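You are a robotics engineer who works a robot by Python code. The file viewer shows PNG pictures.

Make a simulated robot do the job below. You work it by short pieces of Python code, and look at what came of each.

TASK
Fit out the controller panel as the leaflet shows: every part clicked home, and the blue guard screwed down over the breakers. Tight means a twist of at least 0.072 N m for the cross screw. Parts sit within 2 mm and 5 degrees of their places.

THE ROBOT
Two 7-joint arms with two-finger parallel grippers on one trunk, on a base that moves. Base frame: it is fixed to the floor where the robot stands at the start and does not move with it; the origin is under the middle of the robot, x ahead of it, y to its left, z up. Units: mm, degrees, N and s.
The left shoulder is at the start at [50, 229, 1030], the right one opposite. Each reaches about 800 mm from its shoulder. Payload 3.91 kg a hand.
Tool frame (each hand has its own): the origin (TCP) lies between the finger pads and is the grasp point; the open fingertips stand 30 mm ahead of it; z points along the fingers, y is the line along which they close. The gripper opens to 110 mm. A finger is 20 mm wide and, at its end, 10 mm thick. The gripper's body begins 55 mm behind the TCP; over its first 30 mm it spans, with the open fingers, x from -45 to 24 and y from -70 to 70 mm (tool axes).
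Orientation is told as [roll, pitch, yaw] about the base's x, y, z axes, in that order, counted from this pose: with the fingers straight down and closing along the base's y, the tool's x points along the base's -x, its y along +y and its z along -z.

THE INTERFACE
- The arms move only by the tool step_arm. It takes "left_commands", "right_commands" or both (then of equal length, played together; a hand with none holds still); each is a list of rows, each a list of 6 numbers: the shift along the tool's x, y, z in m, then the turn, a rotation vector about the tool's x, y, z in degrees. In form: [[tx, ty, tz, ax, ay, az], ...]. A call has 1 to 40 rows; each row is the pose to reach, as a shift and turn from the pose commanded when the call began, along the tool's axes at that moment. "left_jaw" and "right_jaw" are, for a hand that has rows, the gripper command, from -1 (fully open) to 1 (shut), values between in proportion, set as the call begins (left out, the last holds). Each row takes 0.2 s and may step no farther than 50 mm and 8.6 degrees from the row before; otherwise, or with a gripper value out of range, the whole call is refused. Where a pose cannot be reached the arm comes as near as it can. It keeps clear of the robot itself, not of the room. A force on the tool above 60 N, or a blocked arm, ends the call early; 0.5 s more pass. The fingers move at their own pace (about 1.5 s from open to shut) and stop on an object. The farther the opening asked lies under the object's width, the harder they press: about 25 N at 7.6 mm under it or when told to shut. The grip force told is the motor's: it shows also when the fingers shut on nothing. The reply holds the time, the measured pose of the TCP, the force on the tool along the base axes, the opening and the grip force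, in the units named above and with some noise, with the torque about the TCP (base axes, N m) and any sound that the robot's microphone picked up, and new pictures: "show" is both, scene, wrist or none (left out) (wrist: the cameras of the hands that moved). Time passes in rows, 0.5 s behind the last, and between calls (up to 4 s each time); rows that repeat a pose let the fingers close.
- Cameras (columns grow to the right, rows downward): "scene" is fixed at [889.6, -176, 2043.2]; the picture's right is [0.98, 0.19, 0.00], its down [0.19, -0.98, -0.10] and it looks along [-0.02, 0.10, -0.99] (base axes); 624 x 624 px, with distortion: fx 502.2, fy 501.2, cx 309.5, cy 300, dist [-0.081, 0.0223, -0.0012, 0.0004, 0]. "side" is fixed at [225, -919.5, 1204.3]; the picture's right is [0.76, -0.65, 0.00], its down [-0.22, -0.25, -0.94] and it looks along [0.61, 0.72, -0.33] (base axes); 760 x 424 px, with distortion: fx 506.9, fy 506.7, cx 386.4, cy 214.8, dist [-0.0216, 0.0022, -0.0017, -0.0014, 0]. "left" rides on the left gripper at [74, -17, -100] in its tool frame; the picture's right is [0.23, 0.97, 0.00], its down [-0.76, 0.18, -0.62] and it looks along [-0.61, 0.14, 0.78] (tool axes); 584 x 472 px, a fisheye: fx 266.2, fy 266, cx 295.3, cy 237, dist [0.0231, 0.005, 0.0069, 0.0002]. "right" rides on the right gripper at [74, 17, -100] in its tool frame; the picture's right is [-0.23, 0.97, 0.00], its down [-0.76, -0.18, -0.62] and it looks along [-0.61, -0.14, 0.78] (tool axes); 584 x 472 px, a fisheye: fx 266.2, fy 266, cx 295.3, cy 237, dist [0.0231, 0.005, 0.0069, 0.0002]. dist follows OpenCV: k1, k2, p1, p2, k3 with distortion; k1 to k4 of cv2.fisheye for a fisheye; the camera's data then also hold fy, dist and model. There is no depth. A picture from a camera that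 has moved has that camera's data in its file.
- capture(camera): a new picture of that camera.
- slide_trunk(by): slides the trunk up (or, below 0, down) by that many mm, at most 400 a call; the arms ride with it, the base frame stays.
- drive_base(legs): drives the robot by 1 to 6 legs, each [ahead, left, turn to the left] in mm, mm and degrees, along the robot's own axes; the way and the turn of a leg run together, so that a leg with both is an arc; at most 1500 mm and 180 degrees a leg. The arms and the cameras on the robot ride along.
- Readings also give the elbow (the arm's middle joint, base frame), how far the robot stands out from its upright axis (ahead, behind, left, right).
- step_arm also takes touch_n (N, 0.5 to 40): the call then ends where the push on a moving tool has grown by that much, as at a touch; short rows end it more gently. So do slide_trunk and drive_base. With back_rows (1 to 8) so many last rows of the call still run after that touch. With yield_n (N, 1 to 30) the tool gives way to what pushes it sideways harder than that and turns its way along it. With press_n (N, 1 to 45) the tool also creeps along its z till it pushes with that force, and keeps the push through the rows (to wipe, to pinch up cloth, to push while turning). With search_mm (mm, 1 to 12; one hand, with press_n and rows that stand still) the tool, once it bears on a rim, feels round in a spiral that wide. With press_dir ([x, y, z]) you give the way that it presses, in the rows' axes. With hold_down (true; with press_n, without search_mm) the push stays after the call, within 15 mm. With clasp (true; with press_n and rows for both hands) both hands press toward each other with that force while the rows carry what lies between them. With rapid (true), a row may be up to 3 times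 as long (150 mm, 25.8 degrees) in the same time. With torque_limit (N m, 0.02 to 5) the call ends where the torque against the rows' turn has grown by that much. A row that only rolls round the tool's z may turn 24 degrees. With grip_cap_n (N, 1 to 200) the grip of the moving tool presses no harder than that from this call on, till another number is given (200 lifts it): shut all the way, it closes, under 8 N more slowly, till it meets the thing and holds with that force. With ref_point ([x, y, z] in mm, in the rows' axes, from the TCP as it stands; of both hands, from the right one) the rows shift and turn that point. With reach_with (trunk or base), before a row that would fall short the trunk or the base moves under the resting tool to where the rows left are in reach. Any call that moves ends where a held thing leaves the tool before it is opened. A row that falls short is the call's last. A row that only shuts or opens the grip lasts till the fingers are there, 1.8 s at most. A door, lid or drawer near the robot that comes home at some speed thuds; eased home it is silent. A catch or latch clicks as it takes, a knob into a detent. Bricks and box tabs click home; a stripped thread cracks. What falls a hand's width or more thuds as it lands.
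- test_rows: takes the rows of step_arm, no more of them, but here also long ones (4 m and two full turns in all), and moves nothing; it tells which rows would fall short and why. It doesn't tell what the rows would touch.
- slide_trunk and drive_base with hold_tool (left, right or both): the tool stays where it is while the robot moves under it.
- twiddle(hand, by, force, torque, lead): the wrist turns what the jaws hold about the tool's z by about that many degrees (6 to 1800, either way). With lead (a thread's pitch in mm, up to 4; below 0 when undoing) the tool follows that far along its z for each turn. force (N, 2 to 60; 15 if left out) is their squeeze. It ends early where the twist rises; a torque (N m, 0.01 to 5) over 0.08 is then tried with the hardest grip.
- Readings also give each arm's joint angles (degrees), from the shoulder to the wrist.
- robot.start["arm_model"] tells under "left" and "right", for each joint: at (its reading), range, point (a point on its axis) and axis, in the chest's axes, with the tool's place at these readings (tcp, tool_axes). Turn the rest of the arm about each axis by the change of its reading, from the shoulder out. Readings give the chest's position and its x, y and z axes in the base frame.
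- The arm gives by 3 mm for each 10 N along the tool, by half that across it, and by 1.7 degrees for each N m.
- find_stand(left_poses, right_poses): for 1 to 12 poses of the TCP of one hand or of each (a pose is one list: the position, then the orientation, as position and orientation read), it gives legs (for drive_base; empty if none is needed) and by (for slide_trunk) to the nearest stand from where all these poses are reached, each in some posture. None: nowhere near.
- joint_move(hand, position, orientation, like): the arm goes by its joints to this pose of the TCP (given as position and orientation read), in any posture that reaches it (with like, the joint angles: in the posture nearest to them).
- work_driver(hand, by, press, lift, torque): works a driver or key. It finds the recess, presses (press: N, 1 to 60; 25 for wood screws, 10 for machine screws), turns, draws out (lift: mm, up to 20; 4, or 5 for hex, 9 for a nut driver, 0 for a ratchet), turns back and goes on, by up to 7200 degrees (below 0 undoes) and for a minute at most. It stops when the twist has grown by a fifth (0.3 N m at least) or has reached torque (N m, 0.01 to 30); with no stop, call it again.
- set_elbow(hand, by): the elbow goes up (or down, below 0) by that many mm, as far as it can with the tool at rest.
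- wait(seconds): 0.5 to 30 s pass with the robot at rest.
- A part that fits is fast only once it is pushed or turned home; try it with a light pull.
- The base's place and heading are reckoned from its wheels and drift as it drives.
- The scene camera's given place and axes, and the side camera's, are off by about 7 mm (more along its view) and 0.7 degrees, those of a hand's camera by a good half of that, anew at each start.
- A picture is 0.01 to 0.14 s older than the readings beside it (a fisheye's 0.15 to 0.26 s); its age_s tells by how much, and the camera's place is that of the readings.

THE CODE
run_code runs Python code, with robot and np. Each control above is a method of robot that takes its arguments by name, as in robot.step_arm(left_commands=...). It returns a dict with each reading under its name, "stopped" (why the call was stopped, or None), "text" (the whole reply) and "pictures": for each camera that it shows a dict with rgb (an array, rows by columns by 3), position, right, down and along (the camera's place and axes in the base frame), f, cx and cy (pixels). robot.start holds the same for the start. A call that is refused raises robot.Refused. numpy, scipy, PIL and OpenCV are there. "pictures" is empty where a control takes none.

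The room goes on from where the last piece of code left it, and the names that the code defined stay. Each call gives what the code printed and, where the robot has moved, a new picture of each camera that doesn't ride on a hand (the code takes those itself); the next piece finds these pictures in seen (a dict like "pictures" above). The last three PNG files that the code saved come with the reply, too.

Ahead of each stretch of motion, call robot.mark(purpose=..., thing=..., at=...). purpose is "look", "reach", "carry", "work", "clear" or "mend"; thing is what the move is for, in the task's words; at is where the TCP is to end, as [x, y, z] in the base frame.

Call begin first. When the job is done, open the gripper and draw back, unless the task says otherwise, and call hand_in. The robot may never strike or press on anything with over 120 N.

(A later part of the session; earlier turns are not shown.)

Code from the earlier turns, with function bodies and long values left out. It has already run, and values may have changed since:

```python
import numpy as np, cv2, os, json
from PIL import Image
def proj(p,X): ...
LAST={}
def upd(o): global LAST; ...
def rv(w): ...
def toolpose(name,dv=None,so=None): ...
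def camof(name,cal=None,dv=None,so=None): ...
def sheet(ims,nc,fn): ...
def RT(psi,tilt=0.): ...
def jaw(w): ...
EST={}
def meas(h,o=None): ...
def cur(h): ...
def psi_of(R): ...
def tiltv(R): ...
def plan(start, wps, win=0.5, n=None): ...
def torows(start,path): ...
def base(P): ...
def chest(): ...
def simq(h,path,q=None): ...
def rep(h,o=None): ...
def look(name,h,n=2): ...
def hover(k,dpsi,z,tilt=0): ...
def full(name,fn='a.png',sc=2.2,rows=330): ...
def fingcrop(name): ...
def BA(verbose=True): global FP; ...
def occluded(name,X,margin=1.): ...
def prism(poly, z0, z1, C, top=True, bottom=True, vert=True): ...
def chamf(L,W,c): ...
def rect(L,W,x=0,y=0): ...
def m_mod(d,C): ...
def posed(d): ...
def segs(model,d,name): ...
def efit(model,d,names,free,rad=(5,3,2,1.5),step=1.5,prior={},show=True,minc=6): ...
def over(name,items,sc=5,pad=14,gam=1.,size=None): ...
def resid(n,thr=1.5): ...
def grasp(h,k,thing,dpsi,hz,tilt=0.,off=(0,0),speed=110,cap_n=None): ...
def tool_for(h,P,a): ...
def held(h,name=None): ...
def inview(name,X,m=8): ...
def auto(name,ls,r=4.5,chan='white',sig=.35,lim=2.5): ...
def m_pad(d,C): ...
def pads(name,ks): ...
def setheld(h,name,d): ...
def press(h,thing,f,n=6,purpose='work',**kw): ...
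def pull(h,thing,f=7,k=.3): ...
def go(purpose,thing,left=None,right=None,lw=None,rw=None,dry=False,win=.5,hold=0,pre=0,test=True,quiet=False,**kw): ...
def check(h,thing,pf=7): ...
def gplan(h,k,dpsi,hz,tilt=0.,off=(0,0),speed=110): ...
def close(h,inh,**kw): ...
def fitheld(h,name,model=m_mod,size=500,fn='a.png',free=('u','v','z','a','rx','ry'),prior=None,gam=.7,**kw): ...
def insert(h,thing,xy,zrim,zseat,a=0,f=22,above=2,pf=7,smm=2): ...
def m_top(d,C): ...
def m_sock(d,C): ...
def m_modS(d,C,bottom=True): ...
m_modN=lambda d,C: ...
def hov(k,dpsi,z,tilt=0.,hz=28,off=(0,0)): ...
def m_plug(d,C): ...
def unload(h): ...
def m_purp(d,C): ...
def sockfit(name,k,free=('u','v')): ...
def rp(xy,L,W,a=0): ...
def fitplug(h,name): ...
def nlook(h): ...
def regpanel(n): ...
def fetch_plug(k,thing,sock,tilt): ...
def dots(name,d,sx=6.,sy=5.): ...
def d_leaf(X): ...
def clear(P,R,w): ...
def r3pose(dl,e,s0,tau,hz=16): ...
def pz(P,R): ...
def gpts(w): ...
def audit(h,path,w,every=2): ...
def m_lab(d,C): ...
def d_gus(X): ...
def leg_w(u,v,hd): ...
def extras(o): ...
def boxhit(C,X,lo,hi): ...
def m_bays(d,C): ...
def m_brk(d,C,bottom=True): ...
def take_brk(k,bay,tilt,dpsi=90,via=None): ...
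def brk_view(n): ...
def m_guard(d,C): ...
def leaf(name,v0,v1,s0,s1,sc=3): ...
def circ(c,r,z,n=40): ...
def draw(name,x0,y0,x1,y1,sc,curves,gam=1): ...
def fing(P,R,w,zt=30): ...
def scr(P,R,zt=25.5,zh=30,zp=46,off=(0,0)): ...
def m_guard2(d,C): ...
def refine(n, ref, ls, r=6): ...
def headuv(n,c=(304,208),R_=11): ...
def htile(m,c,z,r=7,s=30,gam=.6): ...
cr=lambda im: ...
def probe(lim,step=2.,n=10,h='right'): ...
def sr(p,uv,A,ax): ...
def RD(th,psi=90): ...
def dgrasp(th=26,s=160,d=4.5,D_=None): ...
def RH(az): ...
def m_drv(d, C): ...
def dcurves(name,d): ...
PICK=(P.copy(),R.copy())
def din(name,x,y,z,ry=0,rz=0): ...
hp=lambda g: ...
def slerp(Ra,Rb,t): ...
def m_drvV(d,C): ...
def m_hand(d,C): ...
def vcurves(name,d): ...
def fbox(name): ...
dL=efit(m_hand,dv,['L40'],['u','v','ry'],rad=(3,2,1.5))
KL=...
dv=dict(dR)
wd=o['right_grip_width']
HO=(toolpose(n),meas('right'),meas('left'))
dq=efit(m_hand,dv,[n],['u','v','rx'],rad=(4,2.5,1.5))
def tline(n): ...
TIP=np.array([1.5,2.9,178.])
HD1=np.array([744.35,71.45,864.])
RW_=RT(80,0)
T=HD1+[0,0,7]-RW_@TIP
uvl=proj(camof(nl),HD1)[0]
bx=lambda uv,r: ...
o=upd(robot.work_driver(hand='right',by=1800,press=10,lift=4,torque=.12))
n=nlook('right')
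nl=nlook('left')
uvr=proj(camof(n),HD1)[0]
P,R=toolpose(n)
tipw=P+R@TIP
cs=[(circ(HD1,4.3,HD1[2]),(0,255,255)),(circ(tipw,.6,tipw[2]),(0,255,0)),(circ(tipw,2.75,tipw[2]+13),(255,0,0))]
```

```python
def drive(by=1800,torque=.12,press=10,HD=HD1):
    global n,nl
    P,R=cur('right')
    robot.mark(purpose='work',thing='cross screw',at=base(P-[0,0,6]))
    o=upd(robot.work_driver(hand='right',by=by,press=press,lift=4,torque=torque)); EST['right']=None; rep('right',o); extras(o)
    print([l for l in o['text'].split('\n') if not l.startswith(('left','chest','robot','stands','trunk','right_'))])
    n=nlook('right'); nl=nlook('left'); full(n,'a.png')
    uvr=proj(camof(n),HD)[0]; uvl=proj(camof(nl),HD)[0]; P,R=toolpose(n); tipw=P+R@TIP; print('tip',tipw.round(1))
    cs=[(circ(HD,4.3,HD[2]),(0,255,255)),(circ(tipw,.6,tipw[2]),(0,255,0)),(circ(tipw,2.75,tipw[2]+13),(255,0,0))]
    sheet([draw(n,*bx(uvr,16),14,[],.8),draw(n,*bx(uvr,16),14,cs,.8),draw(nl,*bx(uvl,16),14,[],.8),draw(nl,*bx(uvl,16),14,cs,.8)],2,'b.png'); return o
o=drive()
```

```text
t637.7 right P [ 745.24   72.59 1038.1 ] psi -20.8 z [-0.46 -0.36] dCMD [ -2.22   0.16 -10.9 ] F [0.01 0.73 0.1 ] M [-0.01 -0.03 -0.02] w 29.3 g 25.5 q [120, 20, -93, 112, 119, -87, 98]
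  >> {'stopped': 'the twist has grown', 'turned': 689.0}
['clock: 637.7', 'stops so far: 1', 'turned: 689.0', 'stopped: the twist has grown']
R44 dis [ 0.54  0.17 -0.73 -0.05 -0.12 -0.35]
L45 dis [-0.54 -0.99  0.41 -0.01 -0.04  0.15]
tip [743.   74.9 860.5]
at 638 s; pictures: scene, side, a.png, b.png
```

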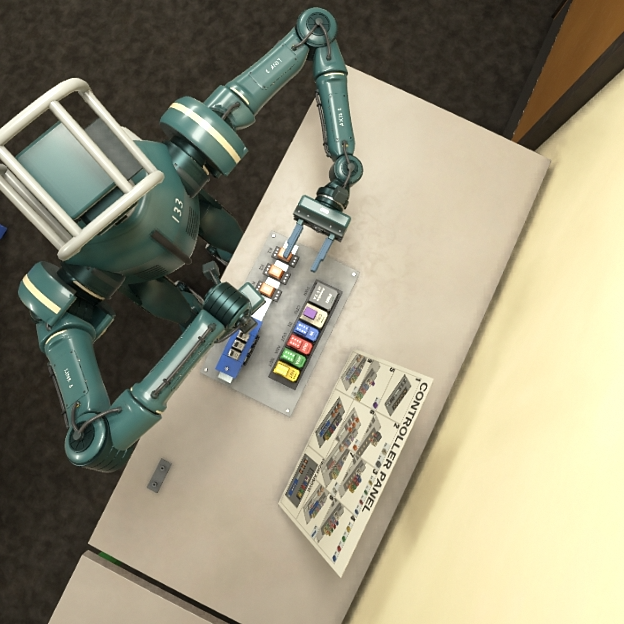

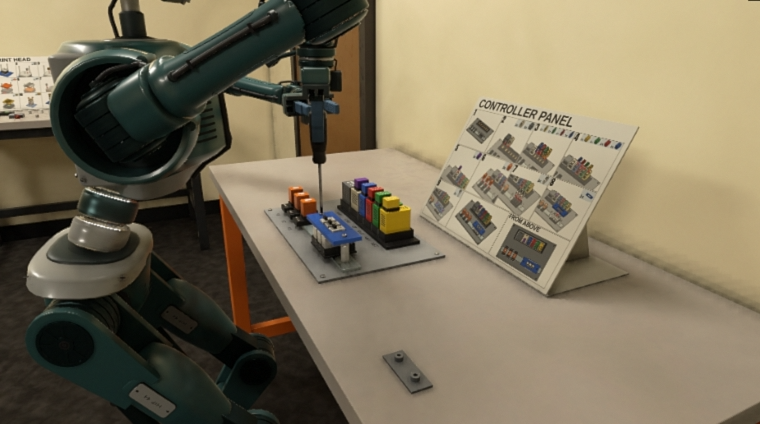

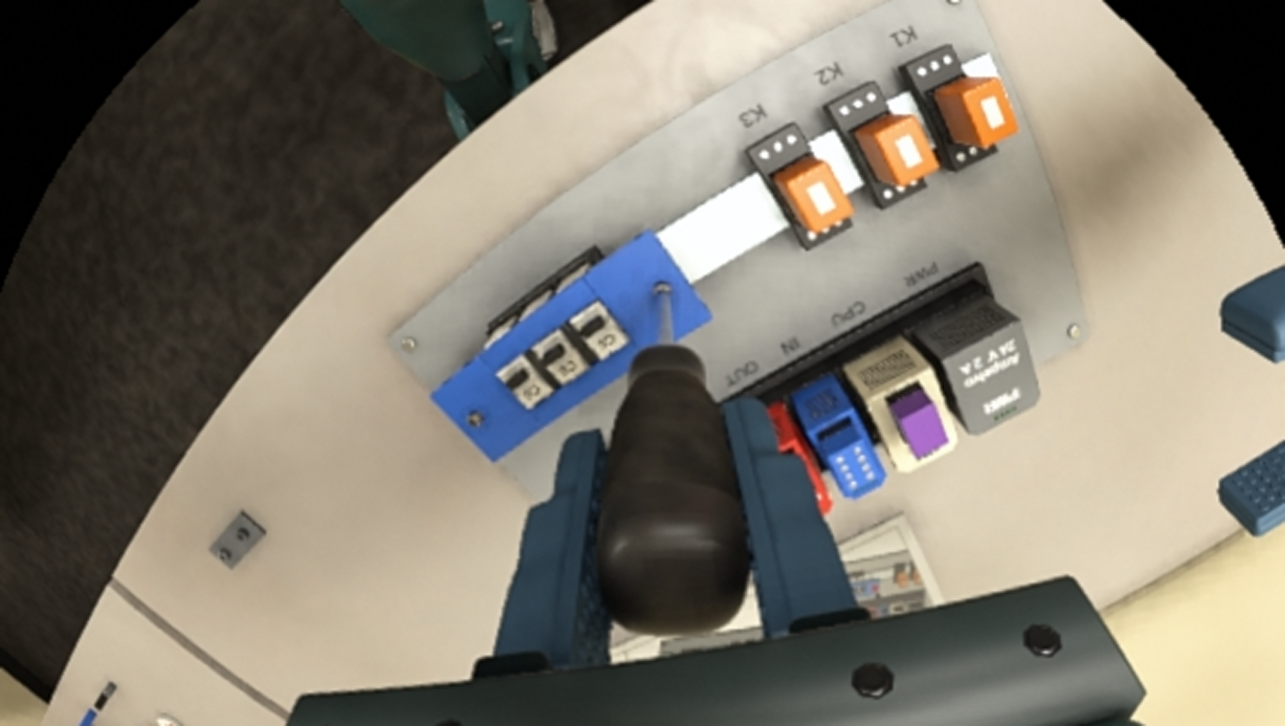

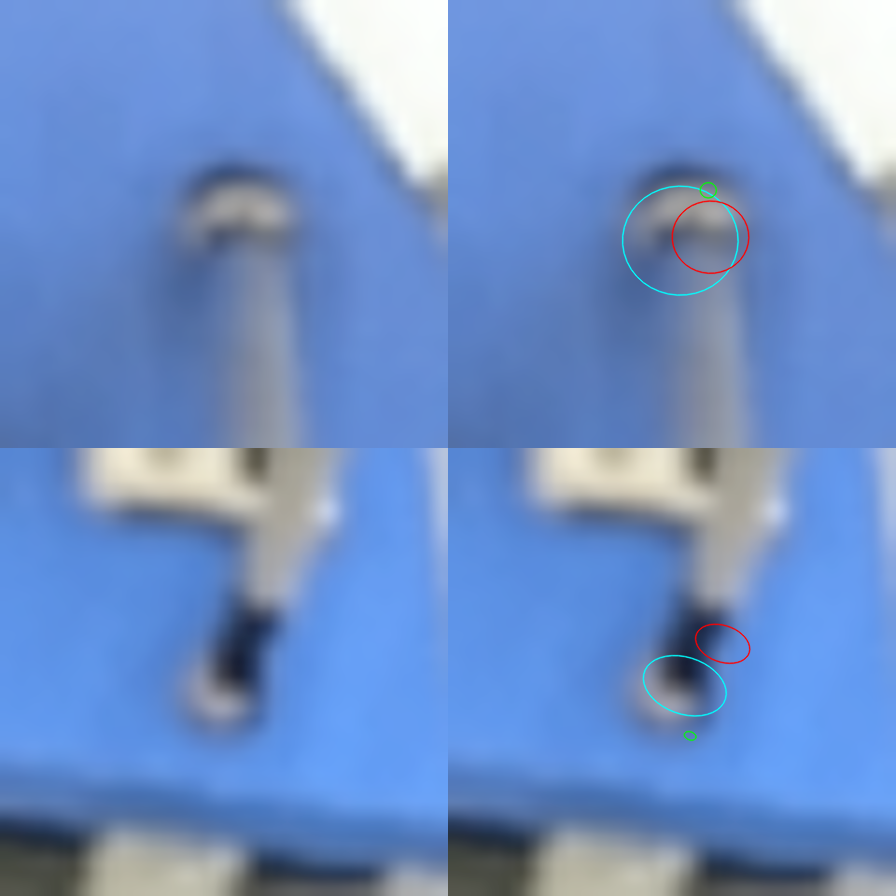

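```python
def confirm(tip,lim=.11,N=10,step=2.):
    a0=LAST['right_orientation'][2]
    robot.mark(purpose='work',thing='cross screw',at=list(LAST['right_position']))
    o=upd(robot.step_arm(right_commands=[[0]*6]*3+[[0,0,0,0,0,step*k] for k in range(1,N+1)],press_n=10,torque_limit=lim,ref_point=list(map(float,tip)))); EST['right']=None; rep('right',o); extras(o)
    print('turned %.1f'%((a0-o['right_orientation'][2]+180)%360-180),o['stopped']); return o
TIP=np.array([-.5,1.4,177.])
o=confirm(TIP)
```

```text
t639.6 right P [ 744.44   71.34 1039.  ] psi -25.7 z [-0.53 -0.19] dCMD [ -3.03  -1.09 -10.  ] F [-0.45 -0.64  0.3 ] M [ 0.01 -0.02  0.01] w 29.3 g 24.8 q [120, 20, -94, 112, 120, -87, 103]
  >> {'stopped': 'stopped in row 7 (right hand): the torque grew by the amount asked; the commanded pose is now the measured one'}
turned 4.9 stopped in row 7 (right hand): the torque grew by the amount asked; the commanded pose is now the measured one
at 640 s; pictures: scene, side
```

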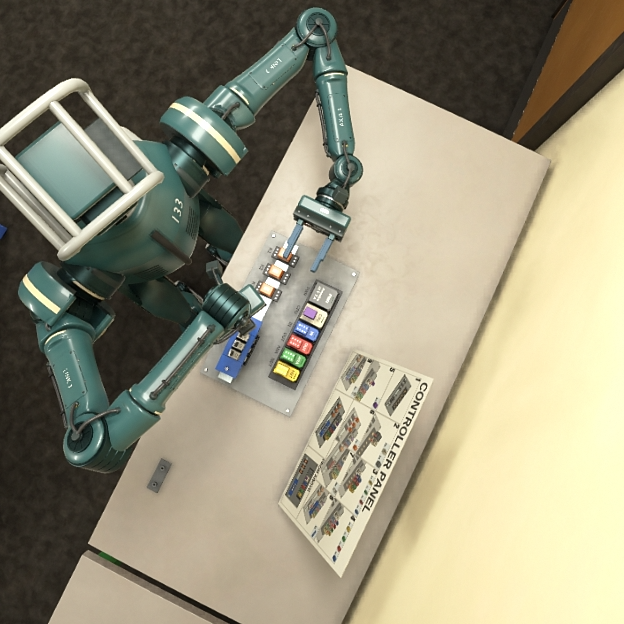

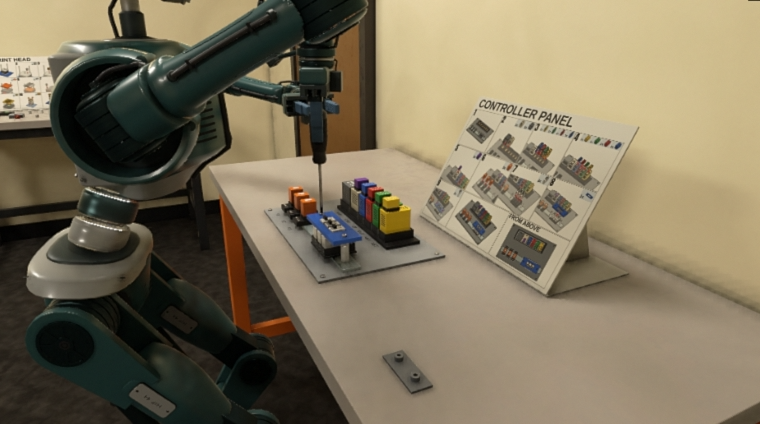

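```python
Z1=LAST['right_position'][2]
HD2=np.array([744.45,-52.3,862.6]); RW_=RT(60,0)
P,R=cur('right'); T=HD2+[0,0,7]-RW_@TIP; print(T.round(1))
o=go('carry','screwdriver',right=[(P+[0,0,10],R,35),(P+[0,-10,27],RT(-15,0),70),(T+[0,14,20],RT(52,0),110),(T+[0,0,8],RW_,50),(T,RW_,25)],hold=1)
n=nlook('right'); nl=nlook('left'); full(n,'a.png'); HD=HD2
uvr=proj(camof(n),HD)[0]; uvl=proj(camof(nl),HD)[0]; P,R=toolpose(n); tipw=P+R@TIP; print('tip',tipw.round(1))
cs=[(circ(HD,4.3,HD[2]),(0,255,255)),(circ(tipw,.6,tipw[2]),(0,255,0)),(circ(tipw,2.75,tipw[2]+13),(255,0,0))]
sheet([draw(n,*bx(uvr,16),14,[],.8),draw(n,*bx(uvr,16),14,cs,.8),draw(nl,*bx(uvl,16),14,[],.8),draw(nl,*bx(uvl,16),14,cs,.8)],2,'b.png')
```

```text
[ 745.4  -53.4 1046.6]
t643.2 right P [ 745.35  -54.88 1045.9 ] psi 59.8 z [-0.09  0.05] dCMD [-0.06 -1.45 -0.7 ] F [-0.35  0.53 -0.2 ] M [ 0.01 -0.03  0.  ] w 29.3 g 25.2 q [108, 43, -81, 118, 112, -102, 7]
R45 dis [-0.9  -0.24  0.75  0.16 -0.14 -0.25]
L46 dis [-0.45 -1.03  0.5   0.08 -0.04  0.14]
tip [744.1 -53.3 868.5]
at 643 s; pictures: scene, side, a.png, b.png
```

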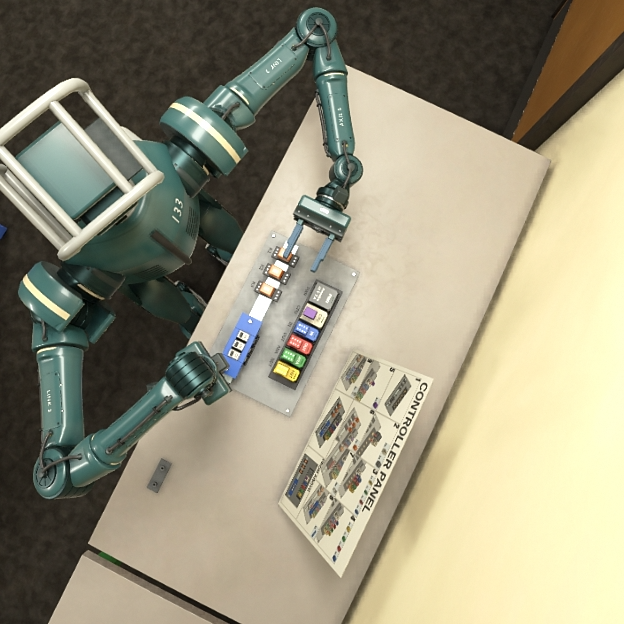

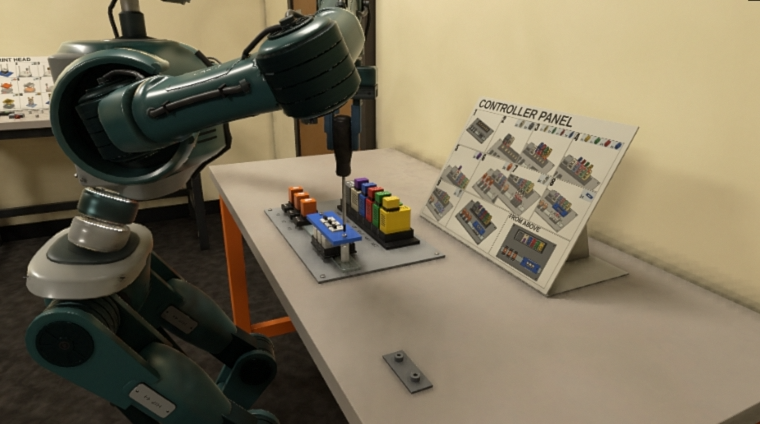

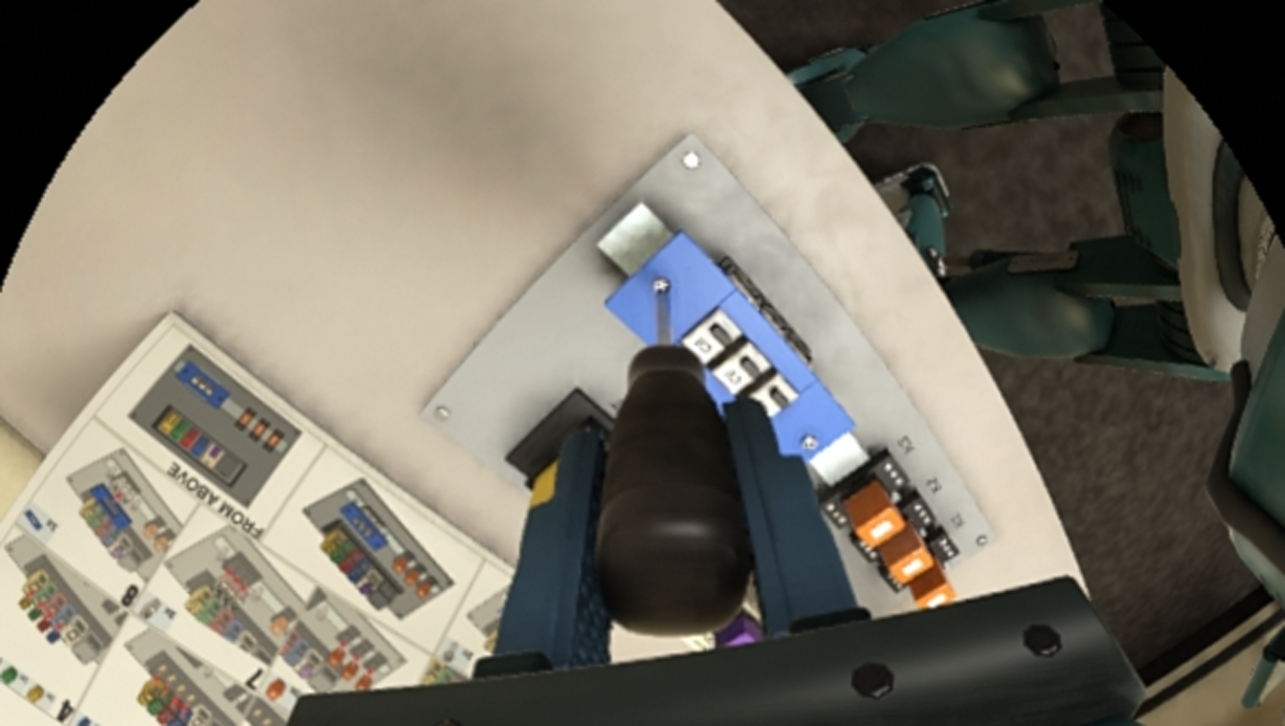

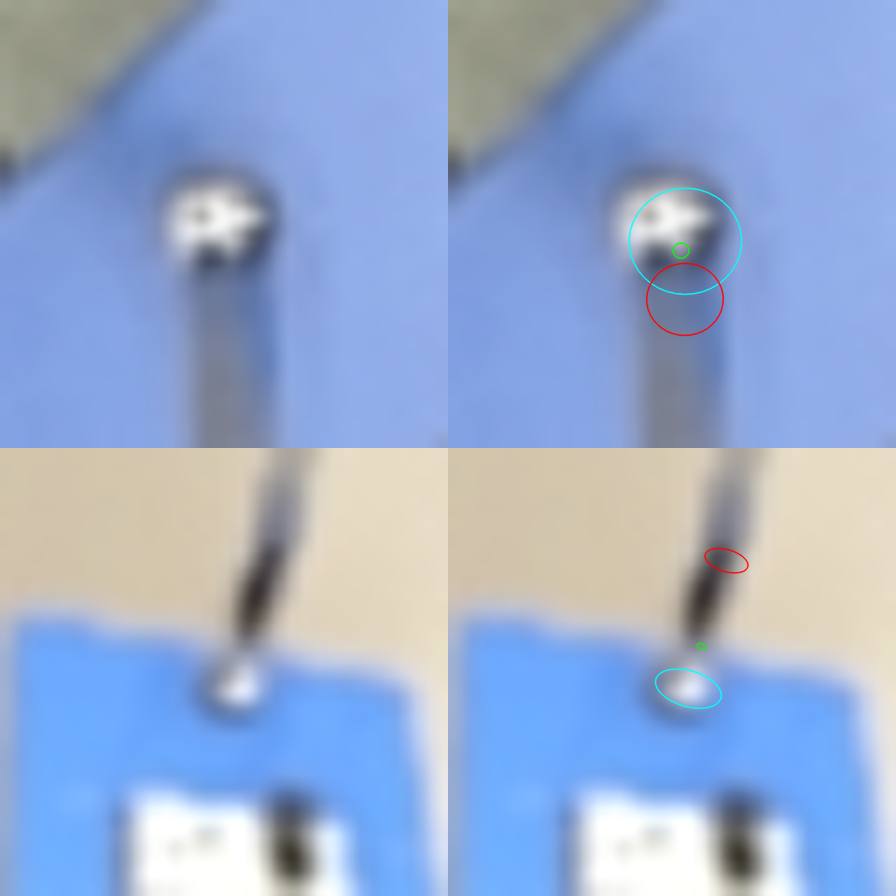

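```python
o=drive(by=720,HD=HD2); print('z at the other screw',Z1)
```

```text
t662.3 right P [ 744.75  -51.83 1039.5 ] psi -15.0 z [ 0.02 -0.32] dCMD [-0.67  1.6  -7.1 ] F [0.13 1.07 0.  ] M [ 0.06  0.03 -0.02] w 29.2 g 24.7 q [111, 43, -86, 119, 113, -99, 81]
  >> {'stopped': 'the twist has grown', 'turned': 4.0}
['clock: 662.3', 'stops so far: 1', 'turned: 4.0', 'stopped: the twist has grown']
R46 dis [ 1.01 -0.93  1.28 -0.02 -0.08 -0.19]
L47 dis [-0.43 -1.12  0.49  0.19 -0.04  0.14]
tip [744.9 -51.9 861.9]
z at the other screw 1039.0
at 662 s; pictures: scene, side, a.png, b.png
```

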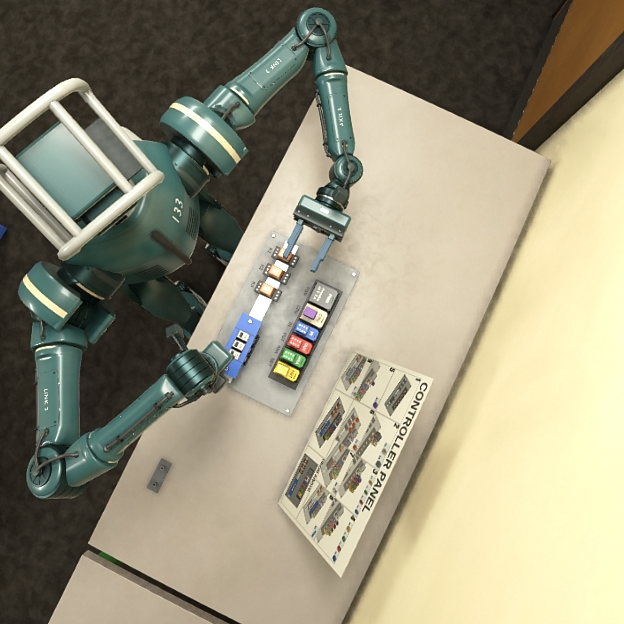

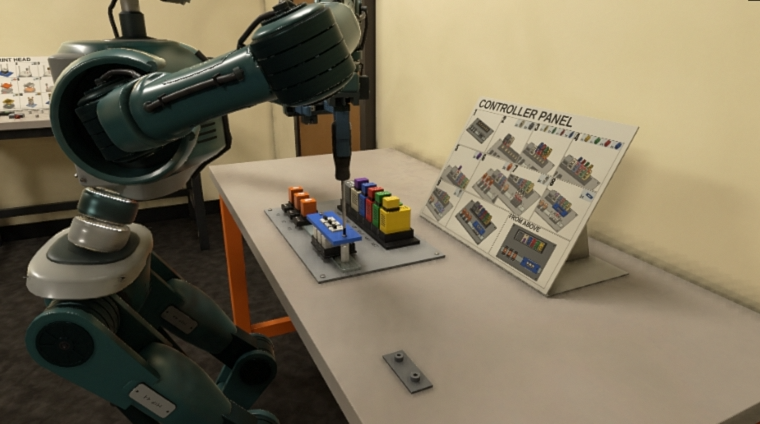

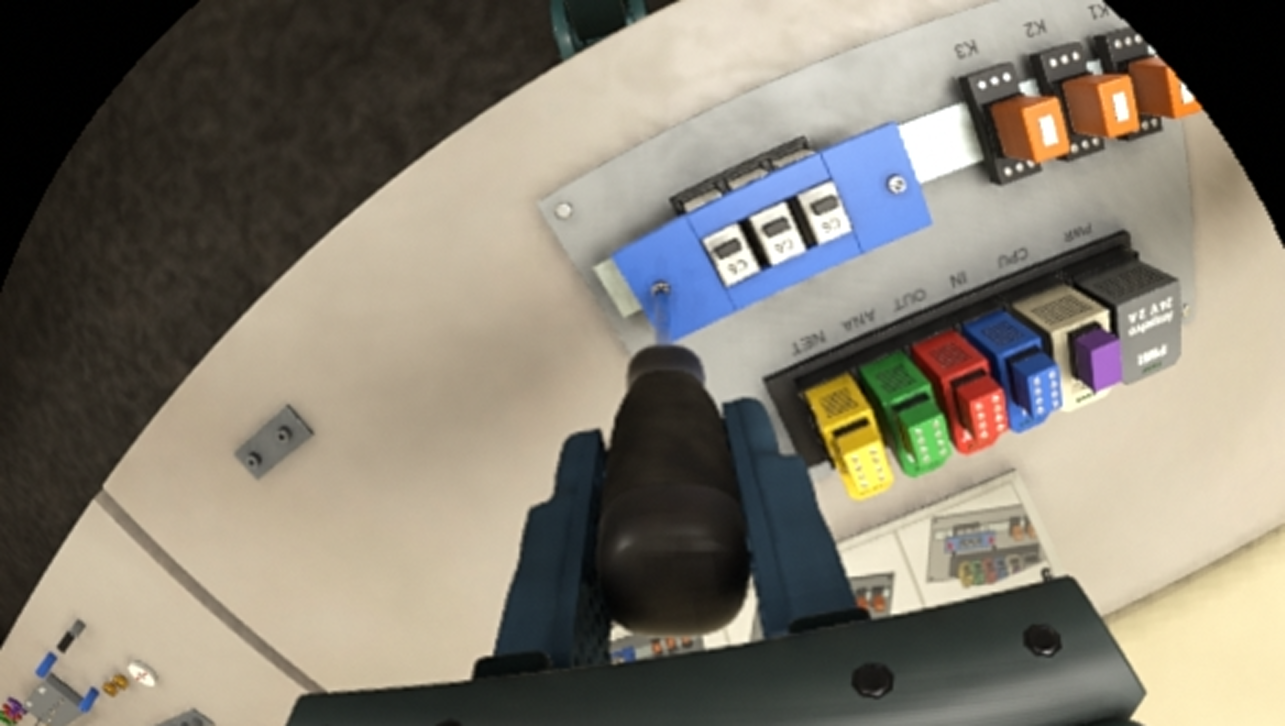

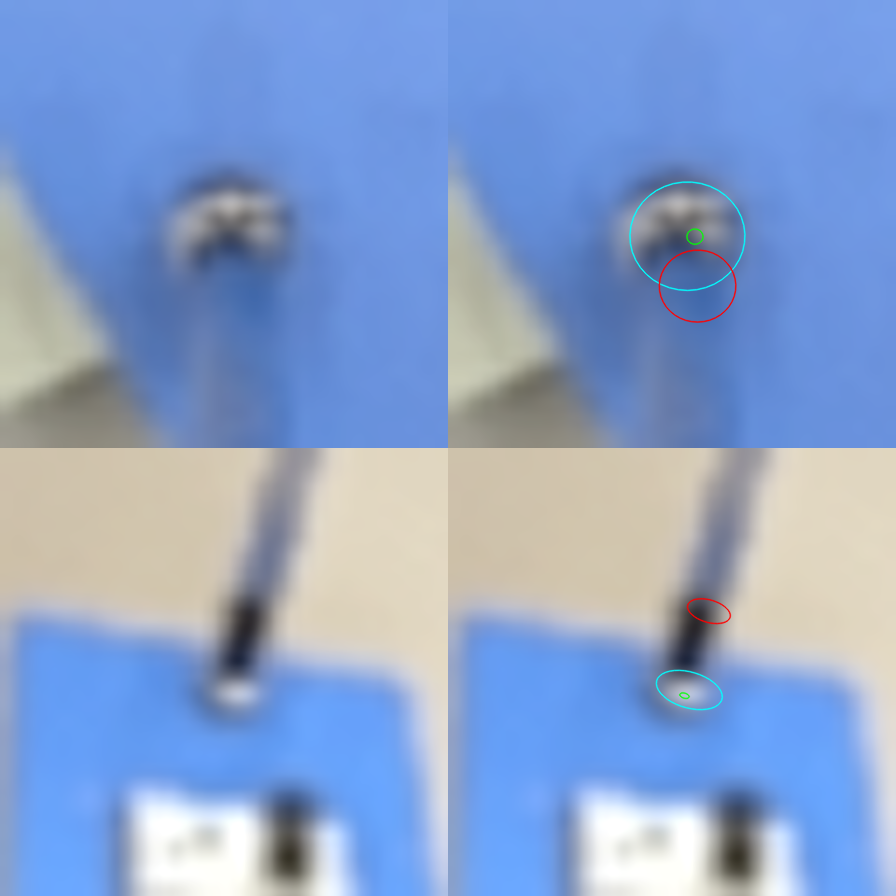

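```python
o=confirm(TIP)
n=nlook('right'); nl=nlook('left')
uvl=proj(camof(nl),[744.4,10,860])[0]; Image.fromarray(draw(nl,*bx(uvl,45),10,[],.8)).save('a.png')
```

```text
t664.2 right P [ 741.97  -52.68 1038.3 ] psi -20.4 z [ 0.14 -0.48] dCMD [-3.44  0.76 -8.3 ] F [ 0.03 -0.1  -0.6 ] M [0.03 0.02 0.01] w 29.2 g 25.2 q [112, 43, -86, 119, 113, -98, 87]
  >> {'stopped': 'stopped in row 8 (right hand): the torque grew by the amount asked; the commanded pose is now the measured one'}
turned 5.4 stopped in row 8 (right hand): the torque grew by the amount asked; the commanded pose is now the measured one
R47 dis [-2.44  1.47 -0.6   0.01 -0.01 -0.25]
L48 dis [-0.43 -1.09  0.38 -0.   -0.04  0.14]
at 664 s; pictures: scene, side, a.png
```

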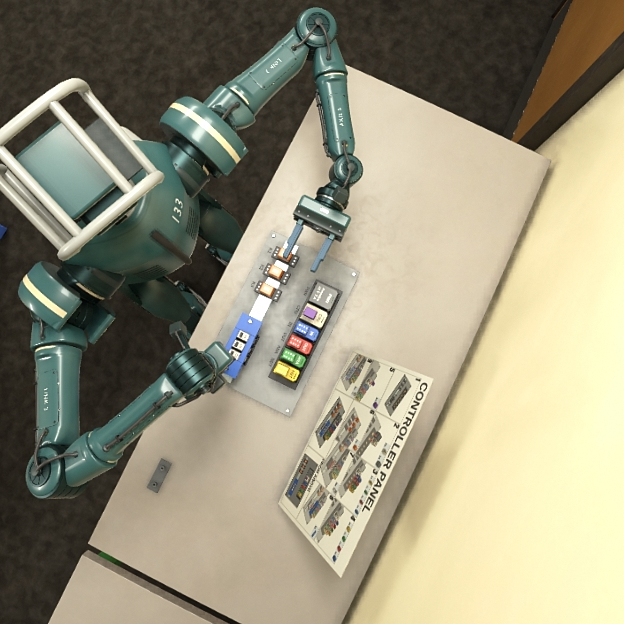

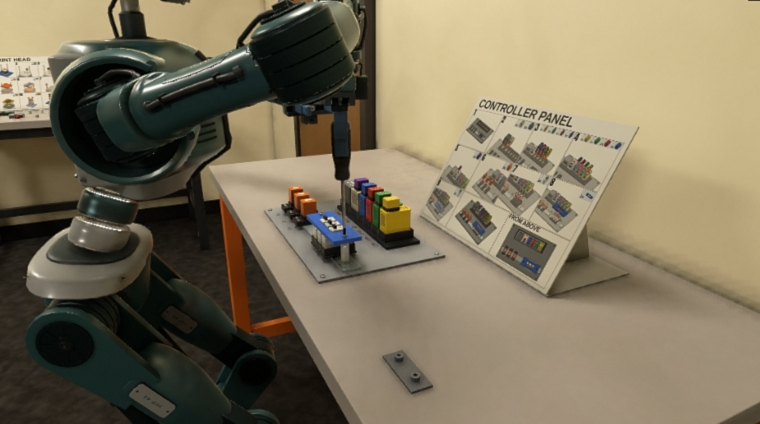

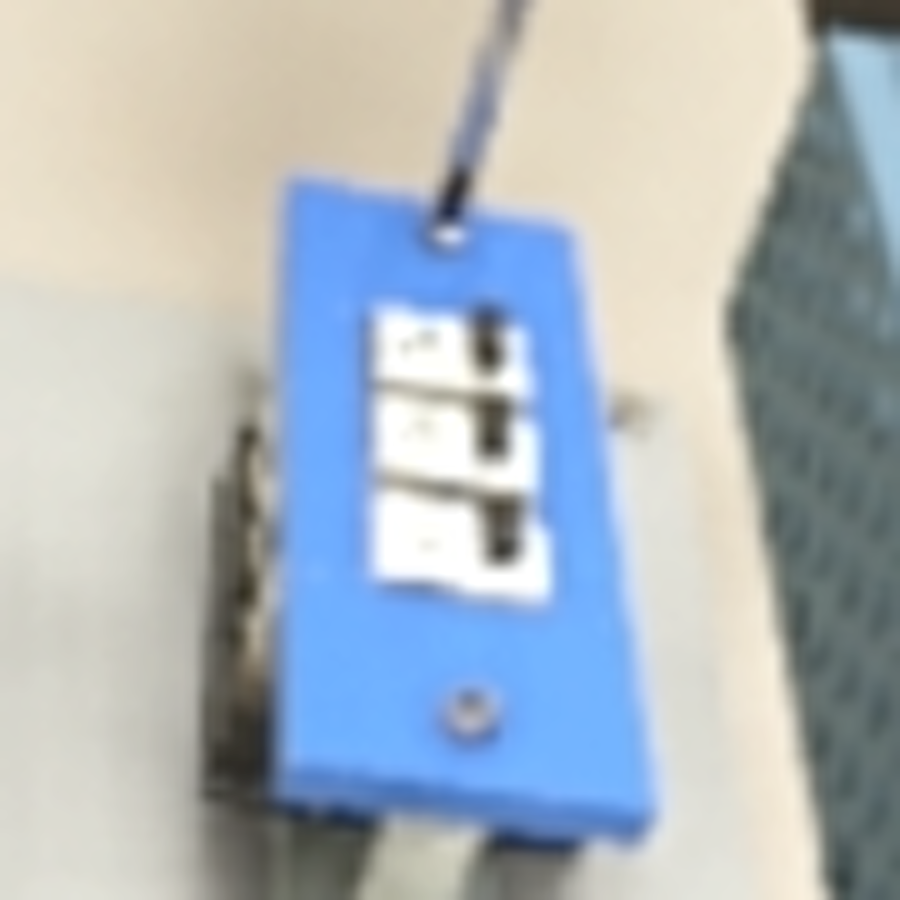

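```python
EST['right']=None; P,R=cur('right'); PH=np.array([804.7,220.0,1058.0]); RHo=RT(0,0)
o=go('carry','screwdriver',right=[(P+[0,0,10],R,35),(P+[6,12,30],RT(-17,0),80),(PH+[0,-50,4],RHo,160),(PH+[0,-20,0],RHo,60),(PH,RHo,35)],hold=1)
n=nlook('right'); nl=nlook('left'); auto(n,KL,r=3.5,lim=3.5); BA(False); P,R=toolpose(n); print(P.round(2),R[:,2].round(4),HO[0][0].round(2))
sheet([draw('R41',250,110,400,300,4,[]),draw(n,250,110,400,300,4,[])],2,'a.png'); sheet([draw('L42',220,130,370,300,4,[]),draw(nl,220,130,370,300,4,[])],2,'b.png')
```

```text
t668.0 right P [ 806.59  221.49 1057.9 ] psi -0.1 z [ 0.2 -0.2] dCMD [ 1.89  1.49 -0.1 ] F [ 0.68 -0.23 -1.5 ] M [0.04 0.   0.02] w 29.2 g 25.1 q [113, -10, -84, 76, 111, -97, 76]
R48 dis [ 0.56  0.11  0.96  0.17 -0.17 -0.19]
L49 dis [-0.54 -1.01  0.41  0.08 -0.04  0.14]
[ 806.27  221.79 1057.83] [ 0. -0. -1.] [ 804.69  219.37 1057.96]
at 668 s; pictures: scene, side, a.png, b.png
```

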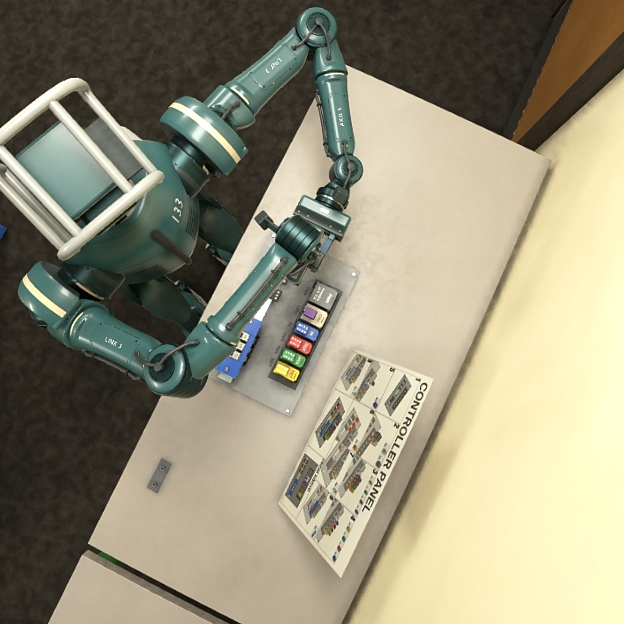

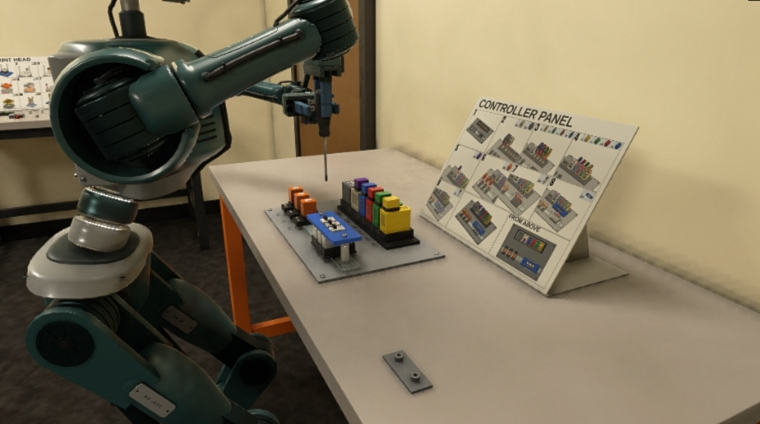

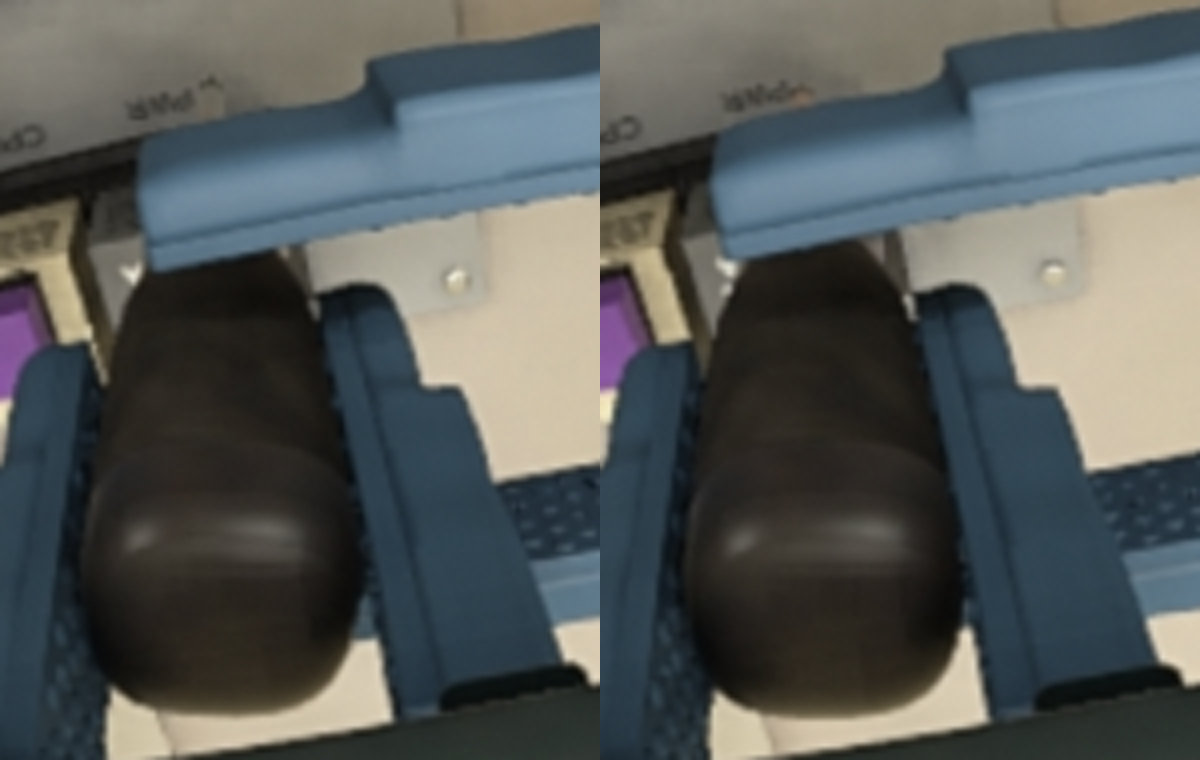

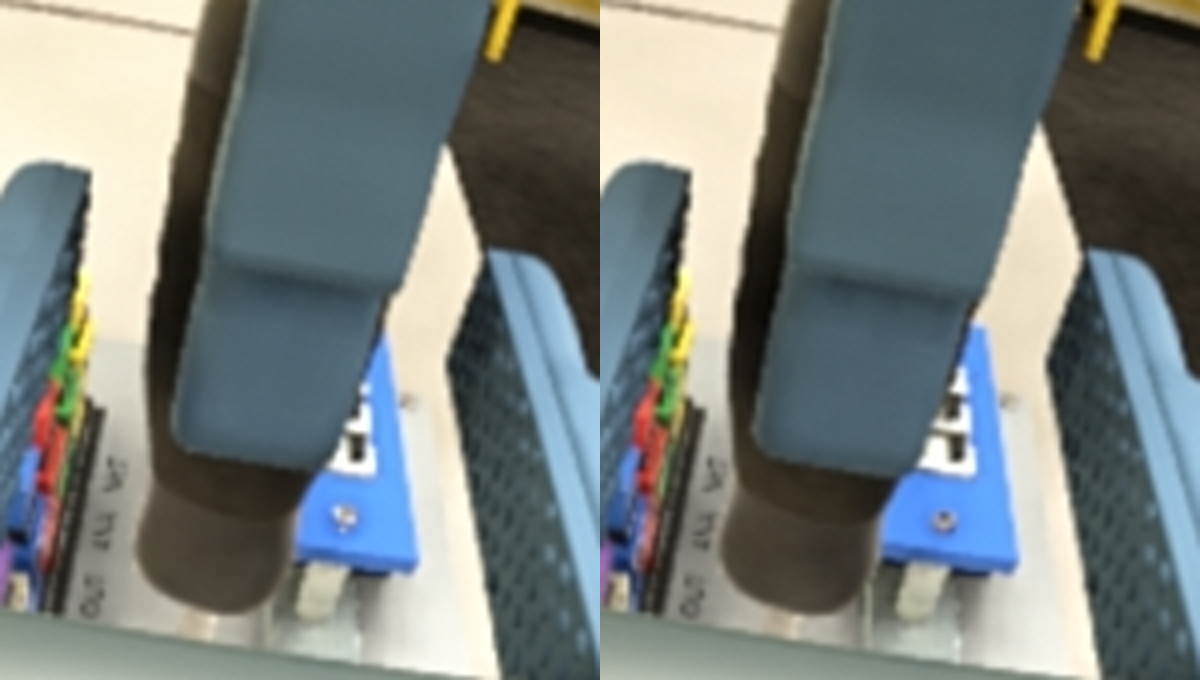

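```python
Pl,Rl=cur('left')
o=go('reach','screwdriver',left=[(Pl+[1.8,1.3,0],Rl,50)],lw=0,win=.1,hold=1,test=False); rep('right',o)
if 28<o['left_grip_width']<38 and o['left_gripper_force']>18:
    P,R=cur('right')
    o=go('clear','screwdriver',right=[(P+[0,0,72],R,80)],rw=48,pre=2,win=.4); rep('left',o)
nl=nlook('left'); n=nlook('right')
sheet([draw('L40',220,100,380,300,3.6,[],.7),draw(nl,220,100,380,300,3.6,[],.7)],2,'b.png')
P,R=toolpose(nl); dv=dict(dL); dq=efit(m_hand,dv,[nl],['u','v','ry'],rad=(5,3,2,1.5)); print('axis in tool',(R.T@(posed(dq)[0]-P)).round(2),(R.T@posed(dq)[1][:,2]).round(3))
```

```text
t668.9 left P [ 806.82  248.26 1040.2 ] psi 89.7 z [ -0.29 -57.3 ] dCMD [ 0.45  0.99 -0.13] F [-0.88 -0.96 -0.2 ] M [ 0.    0.   -0.03] w 32.9 g 24.9 q [63, 88, -73, 131, 3, 36, -103]
t668.9 right P [ 806.67  221.21 1058.  ] psi -0.1 z [ 0.2 -0.1] dCMD [1.97 1.21 0.  ] F [-0.03 -1.04 -0.3 ] M [ 0.01 -0.02  0.02] w 29.2 g 24.4 q [113, -10, -84, 76, 111, -97, 76]
t671.4 right P [ 806.73  222.16 1131.1 ] psi 0.0 z [ 0.2 -0.1] dCMD [0.47 0.37 1.27] F [-1.03  0.76  0.5 ] M [ 0.01  0.01 -0.01] w 48.3 g 0.2 q [120, -12, -81, 67, 117, -103, 72]
t671.4 left P [ 806.89  248.38 1039.8 ] psi 89.8 z [ -0.19 -57.3 ] dCMD [ 0.52  1.11 -0.53] F [ 0.43  0.32 -0.2 ] M [0.06 0.04 0.01] w 32.9 g 25.2 q [63, 88, -74, 131, 3, 36, -103]
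L50 dis [-0.67  0.63  0.47 -0.02 -0.22  0.31]
R49 dis [-1.52 -1.33  0.26 -0.05 -0.12 -0.29]
{'u': 806.85, 'v': 222.81, 'ry': -0.5} n 64 mad 0.36
axis in tool [-0.24 -0.35 25.34] [ 1.    0.01 -0.  ]
at 671 s; pictures: scene, side, b.png
```

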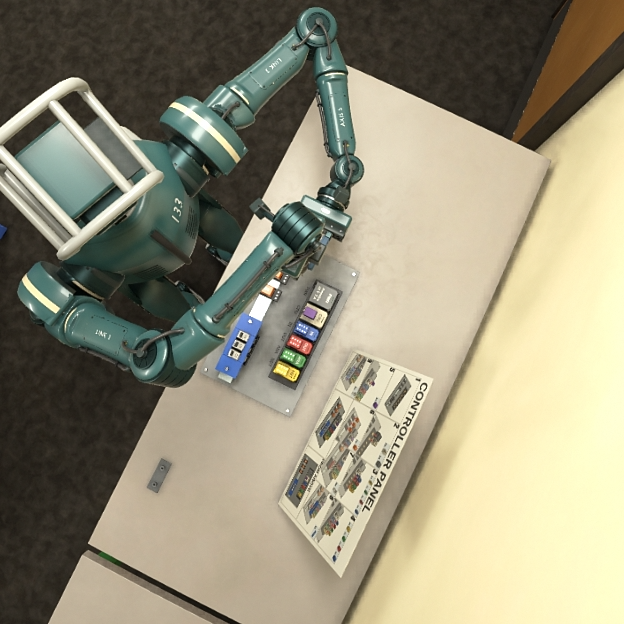

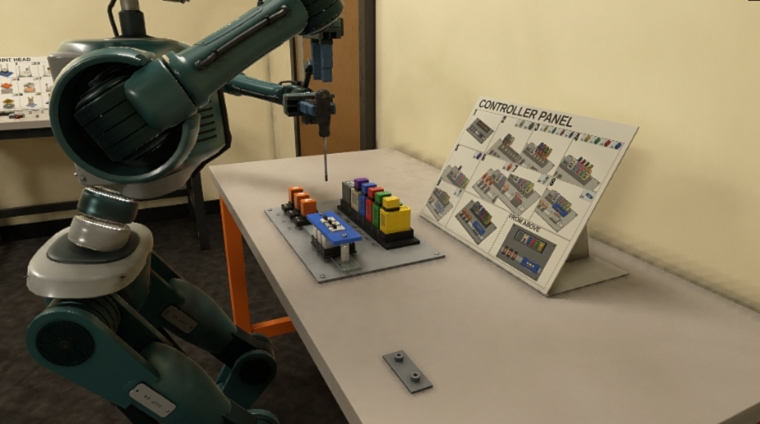

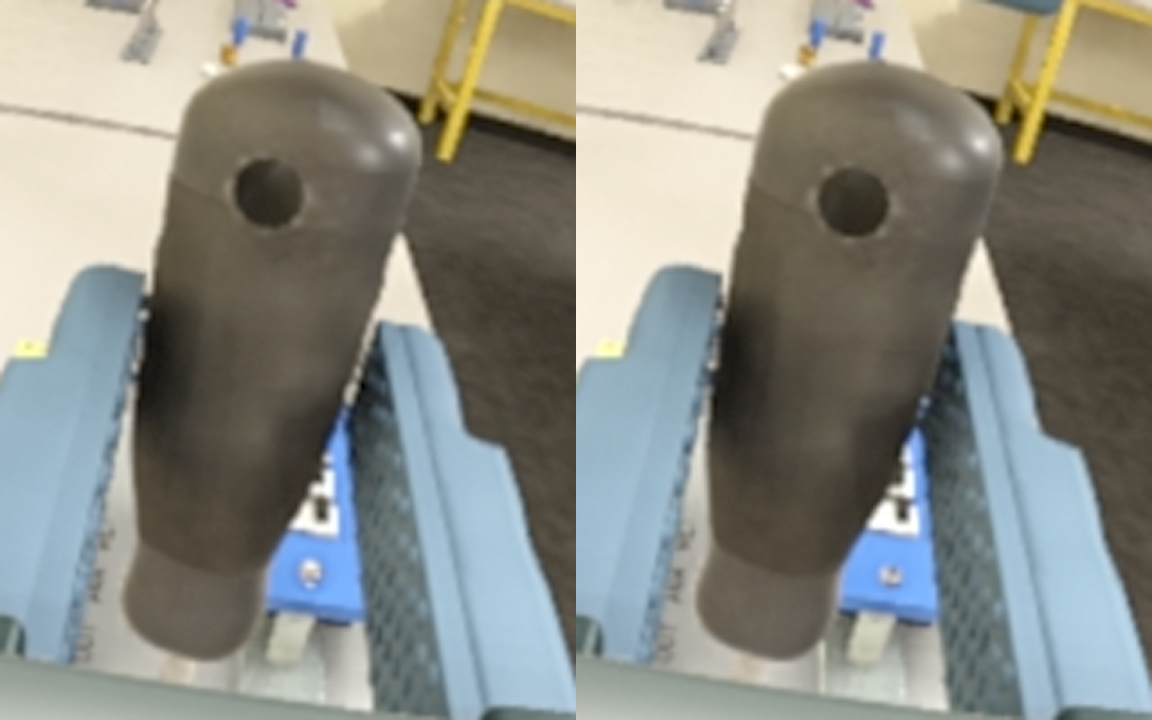

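```python
Pp,Rp=PICK; P0_,R0_=cur('left'); P,R=cur('right')
LW=[(P0_+[5,70,8],slerp(Rp,R0_,.98),110),(np.array([900,385,1050.]),slerp(Rp,R0_,.8),160),(Pp+[-48,0,78],slerp(Rp,R0_,.05),190),(Pp+[-5,0,16],Rp,110),(Pp+[-2,0,7],Rp,40)]
RW=[(P+[-10,-60,0],RT(5,0),110),(np.array([745,-240,1060.]),RT(60,0),200)]
pa=go(None,None,left=LW,right=RW,dry=True)
print(min((Pl+Rl@[-161,0,25])[2] for Pl,Rl in pa['left']))
o=go('carry','screwdriver',left=LW,right=RW,rw=70)
nl=nlook('left'); P,R=toolpose(nl); dq=efit(m_drv,din(nl,-.3,-.35,25.3),[nl],['u','z','a'],rad=(4,2.5,1.5)); print(P.round(2)); full(nl,'a.png')
```

```text
22 rows; every row is in reach
left q end [  79.   33.  -77.   32. -101.   59.  -79.] elbow [ 820.  466. 1042.] err 0.0003
right q end [ 104.   67.  -76.  108.  105. -113.  -27.] elbow [ 506. -375. 1128.] err 0.001
810.8745441524625
t676.2 left P [1201.2   419.22  846.6 ] psi 92.0 z [25.45 -4.33] dCMD [-0.48 -1.45  0.43] F [ 0.41  0.01 -0.9 ] M [-0.05  0.01  0.02] w 32.9 g 24.7 q [79, 34, -77, 32, -101, 59, -79]
t676.2 right P [ 745.23 -240.87 1059.3 ] psi 60.0 z [-0.11  0.41] dCMD [ 0.23 -0.87 -0.7 ] F [0.35 0.61 0.  ] M [0.03 0.03 0.  ] w 70.1 g 0.0 q [111, 67, -85, 108, 106, -110, -28]
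L51 dis [-1.21 -1.4  -0.4   0.05 -0.04  0.34]
{'u': 1213.29, 'z': 824.59, 'a': -90.58} n 64 mad 0.19
[1201.74  419.86  847.04]
at 676 s; pictures: scene, side, a.png
```

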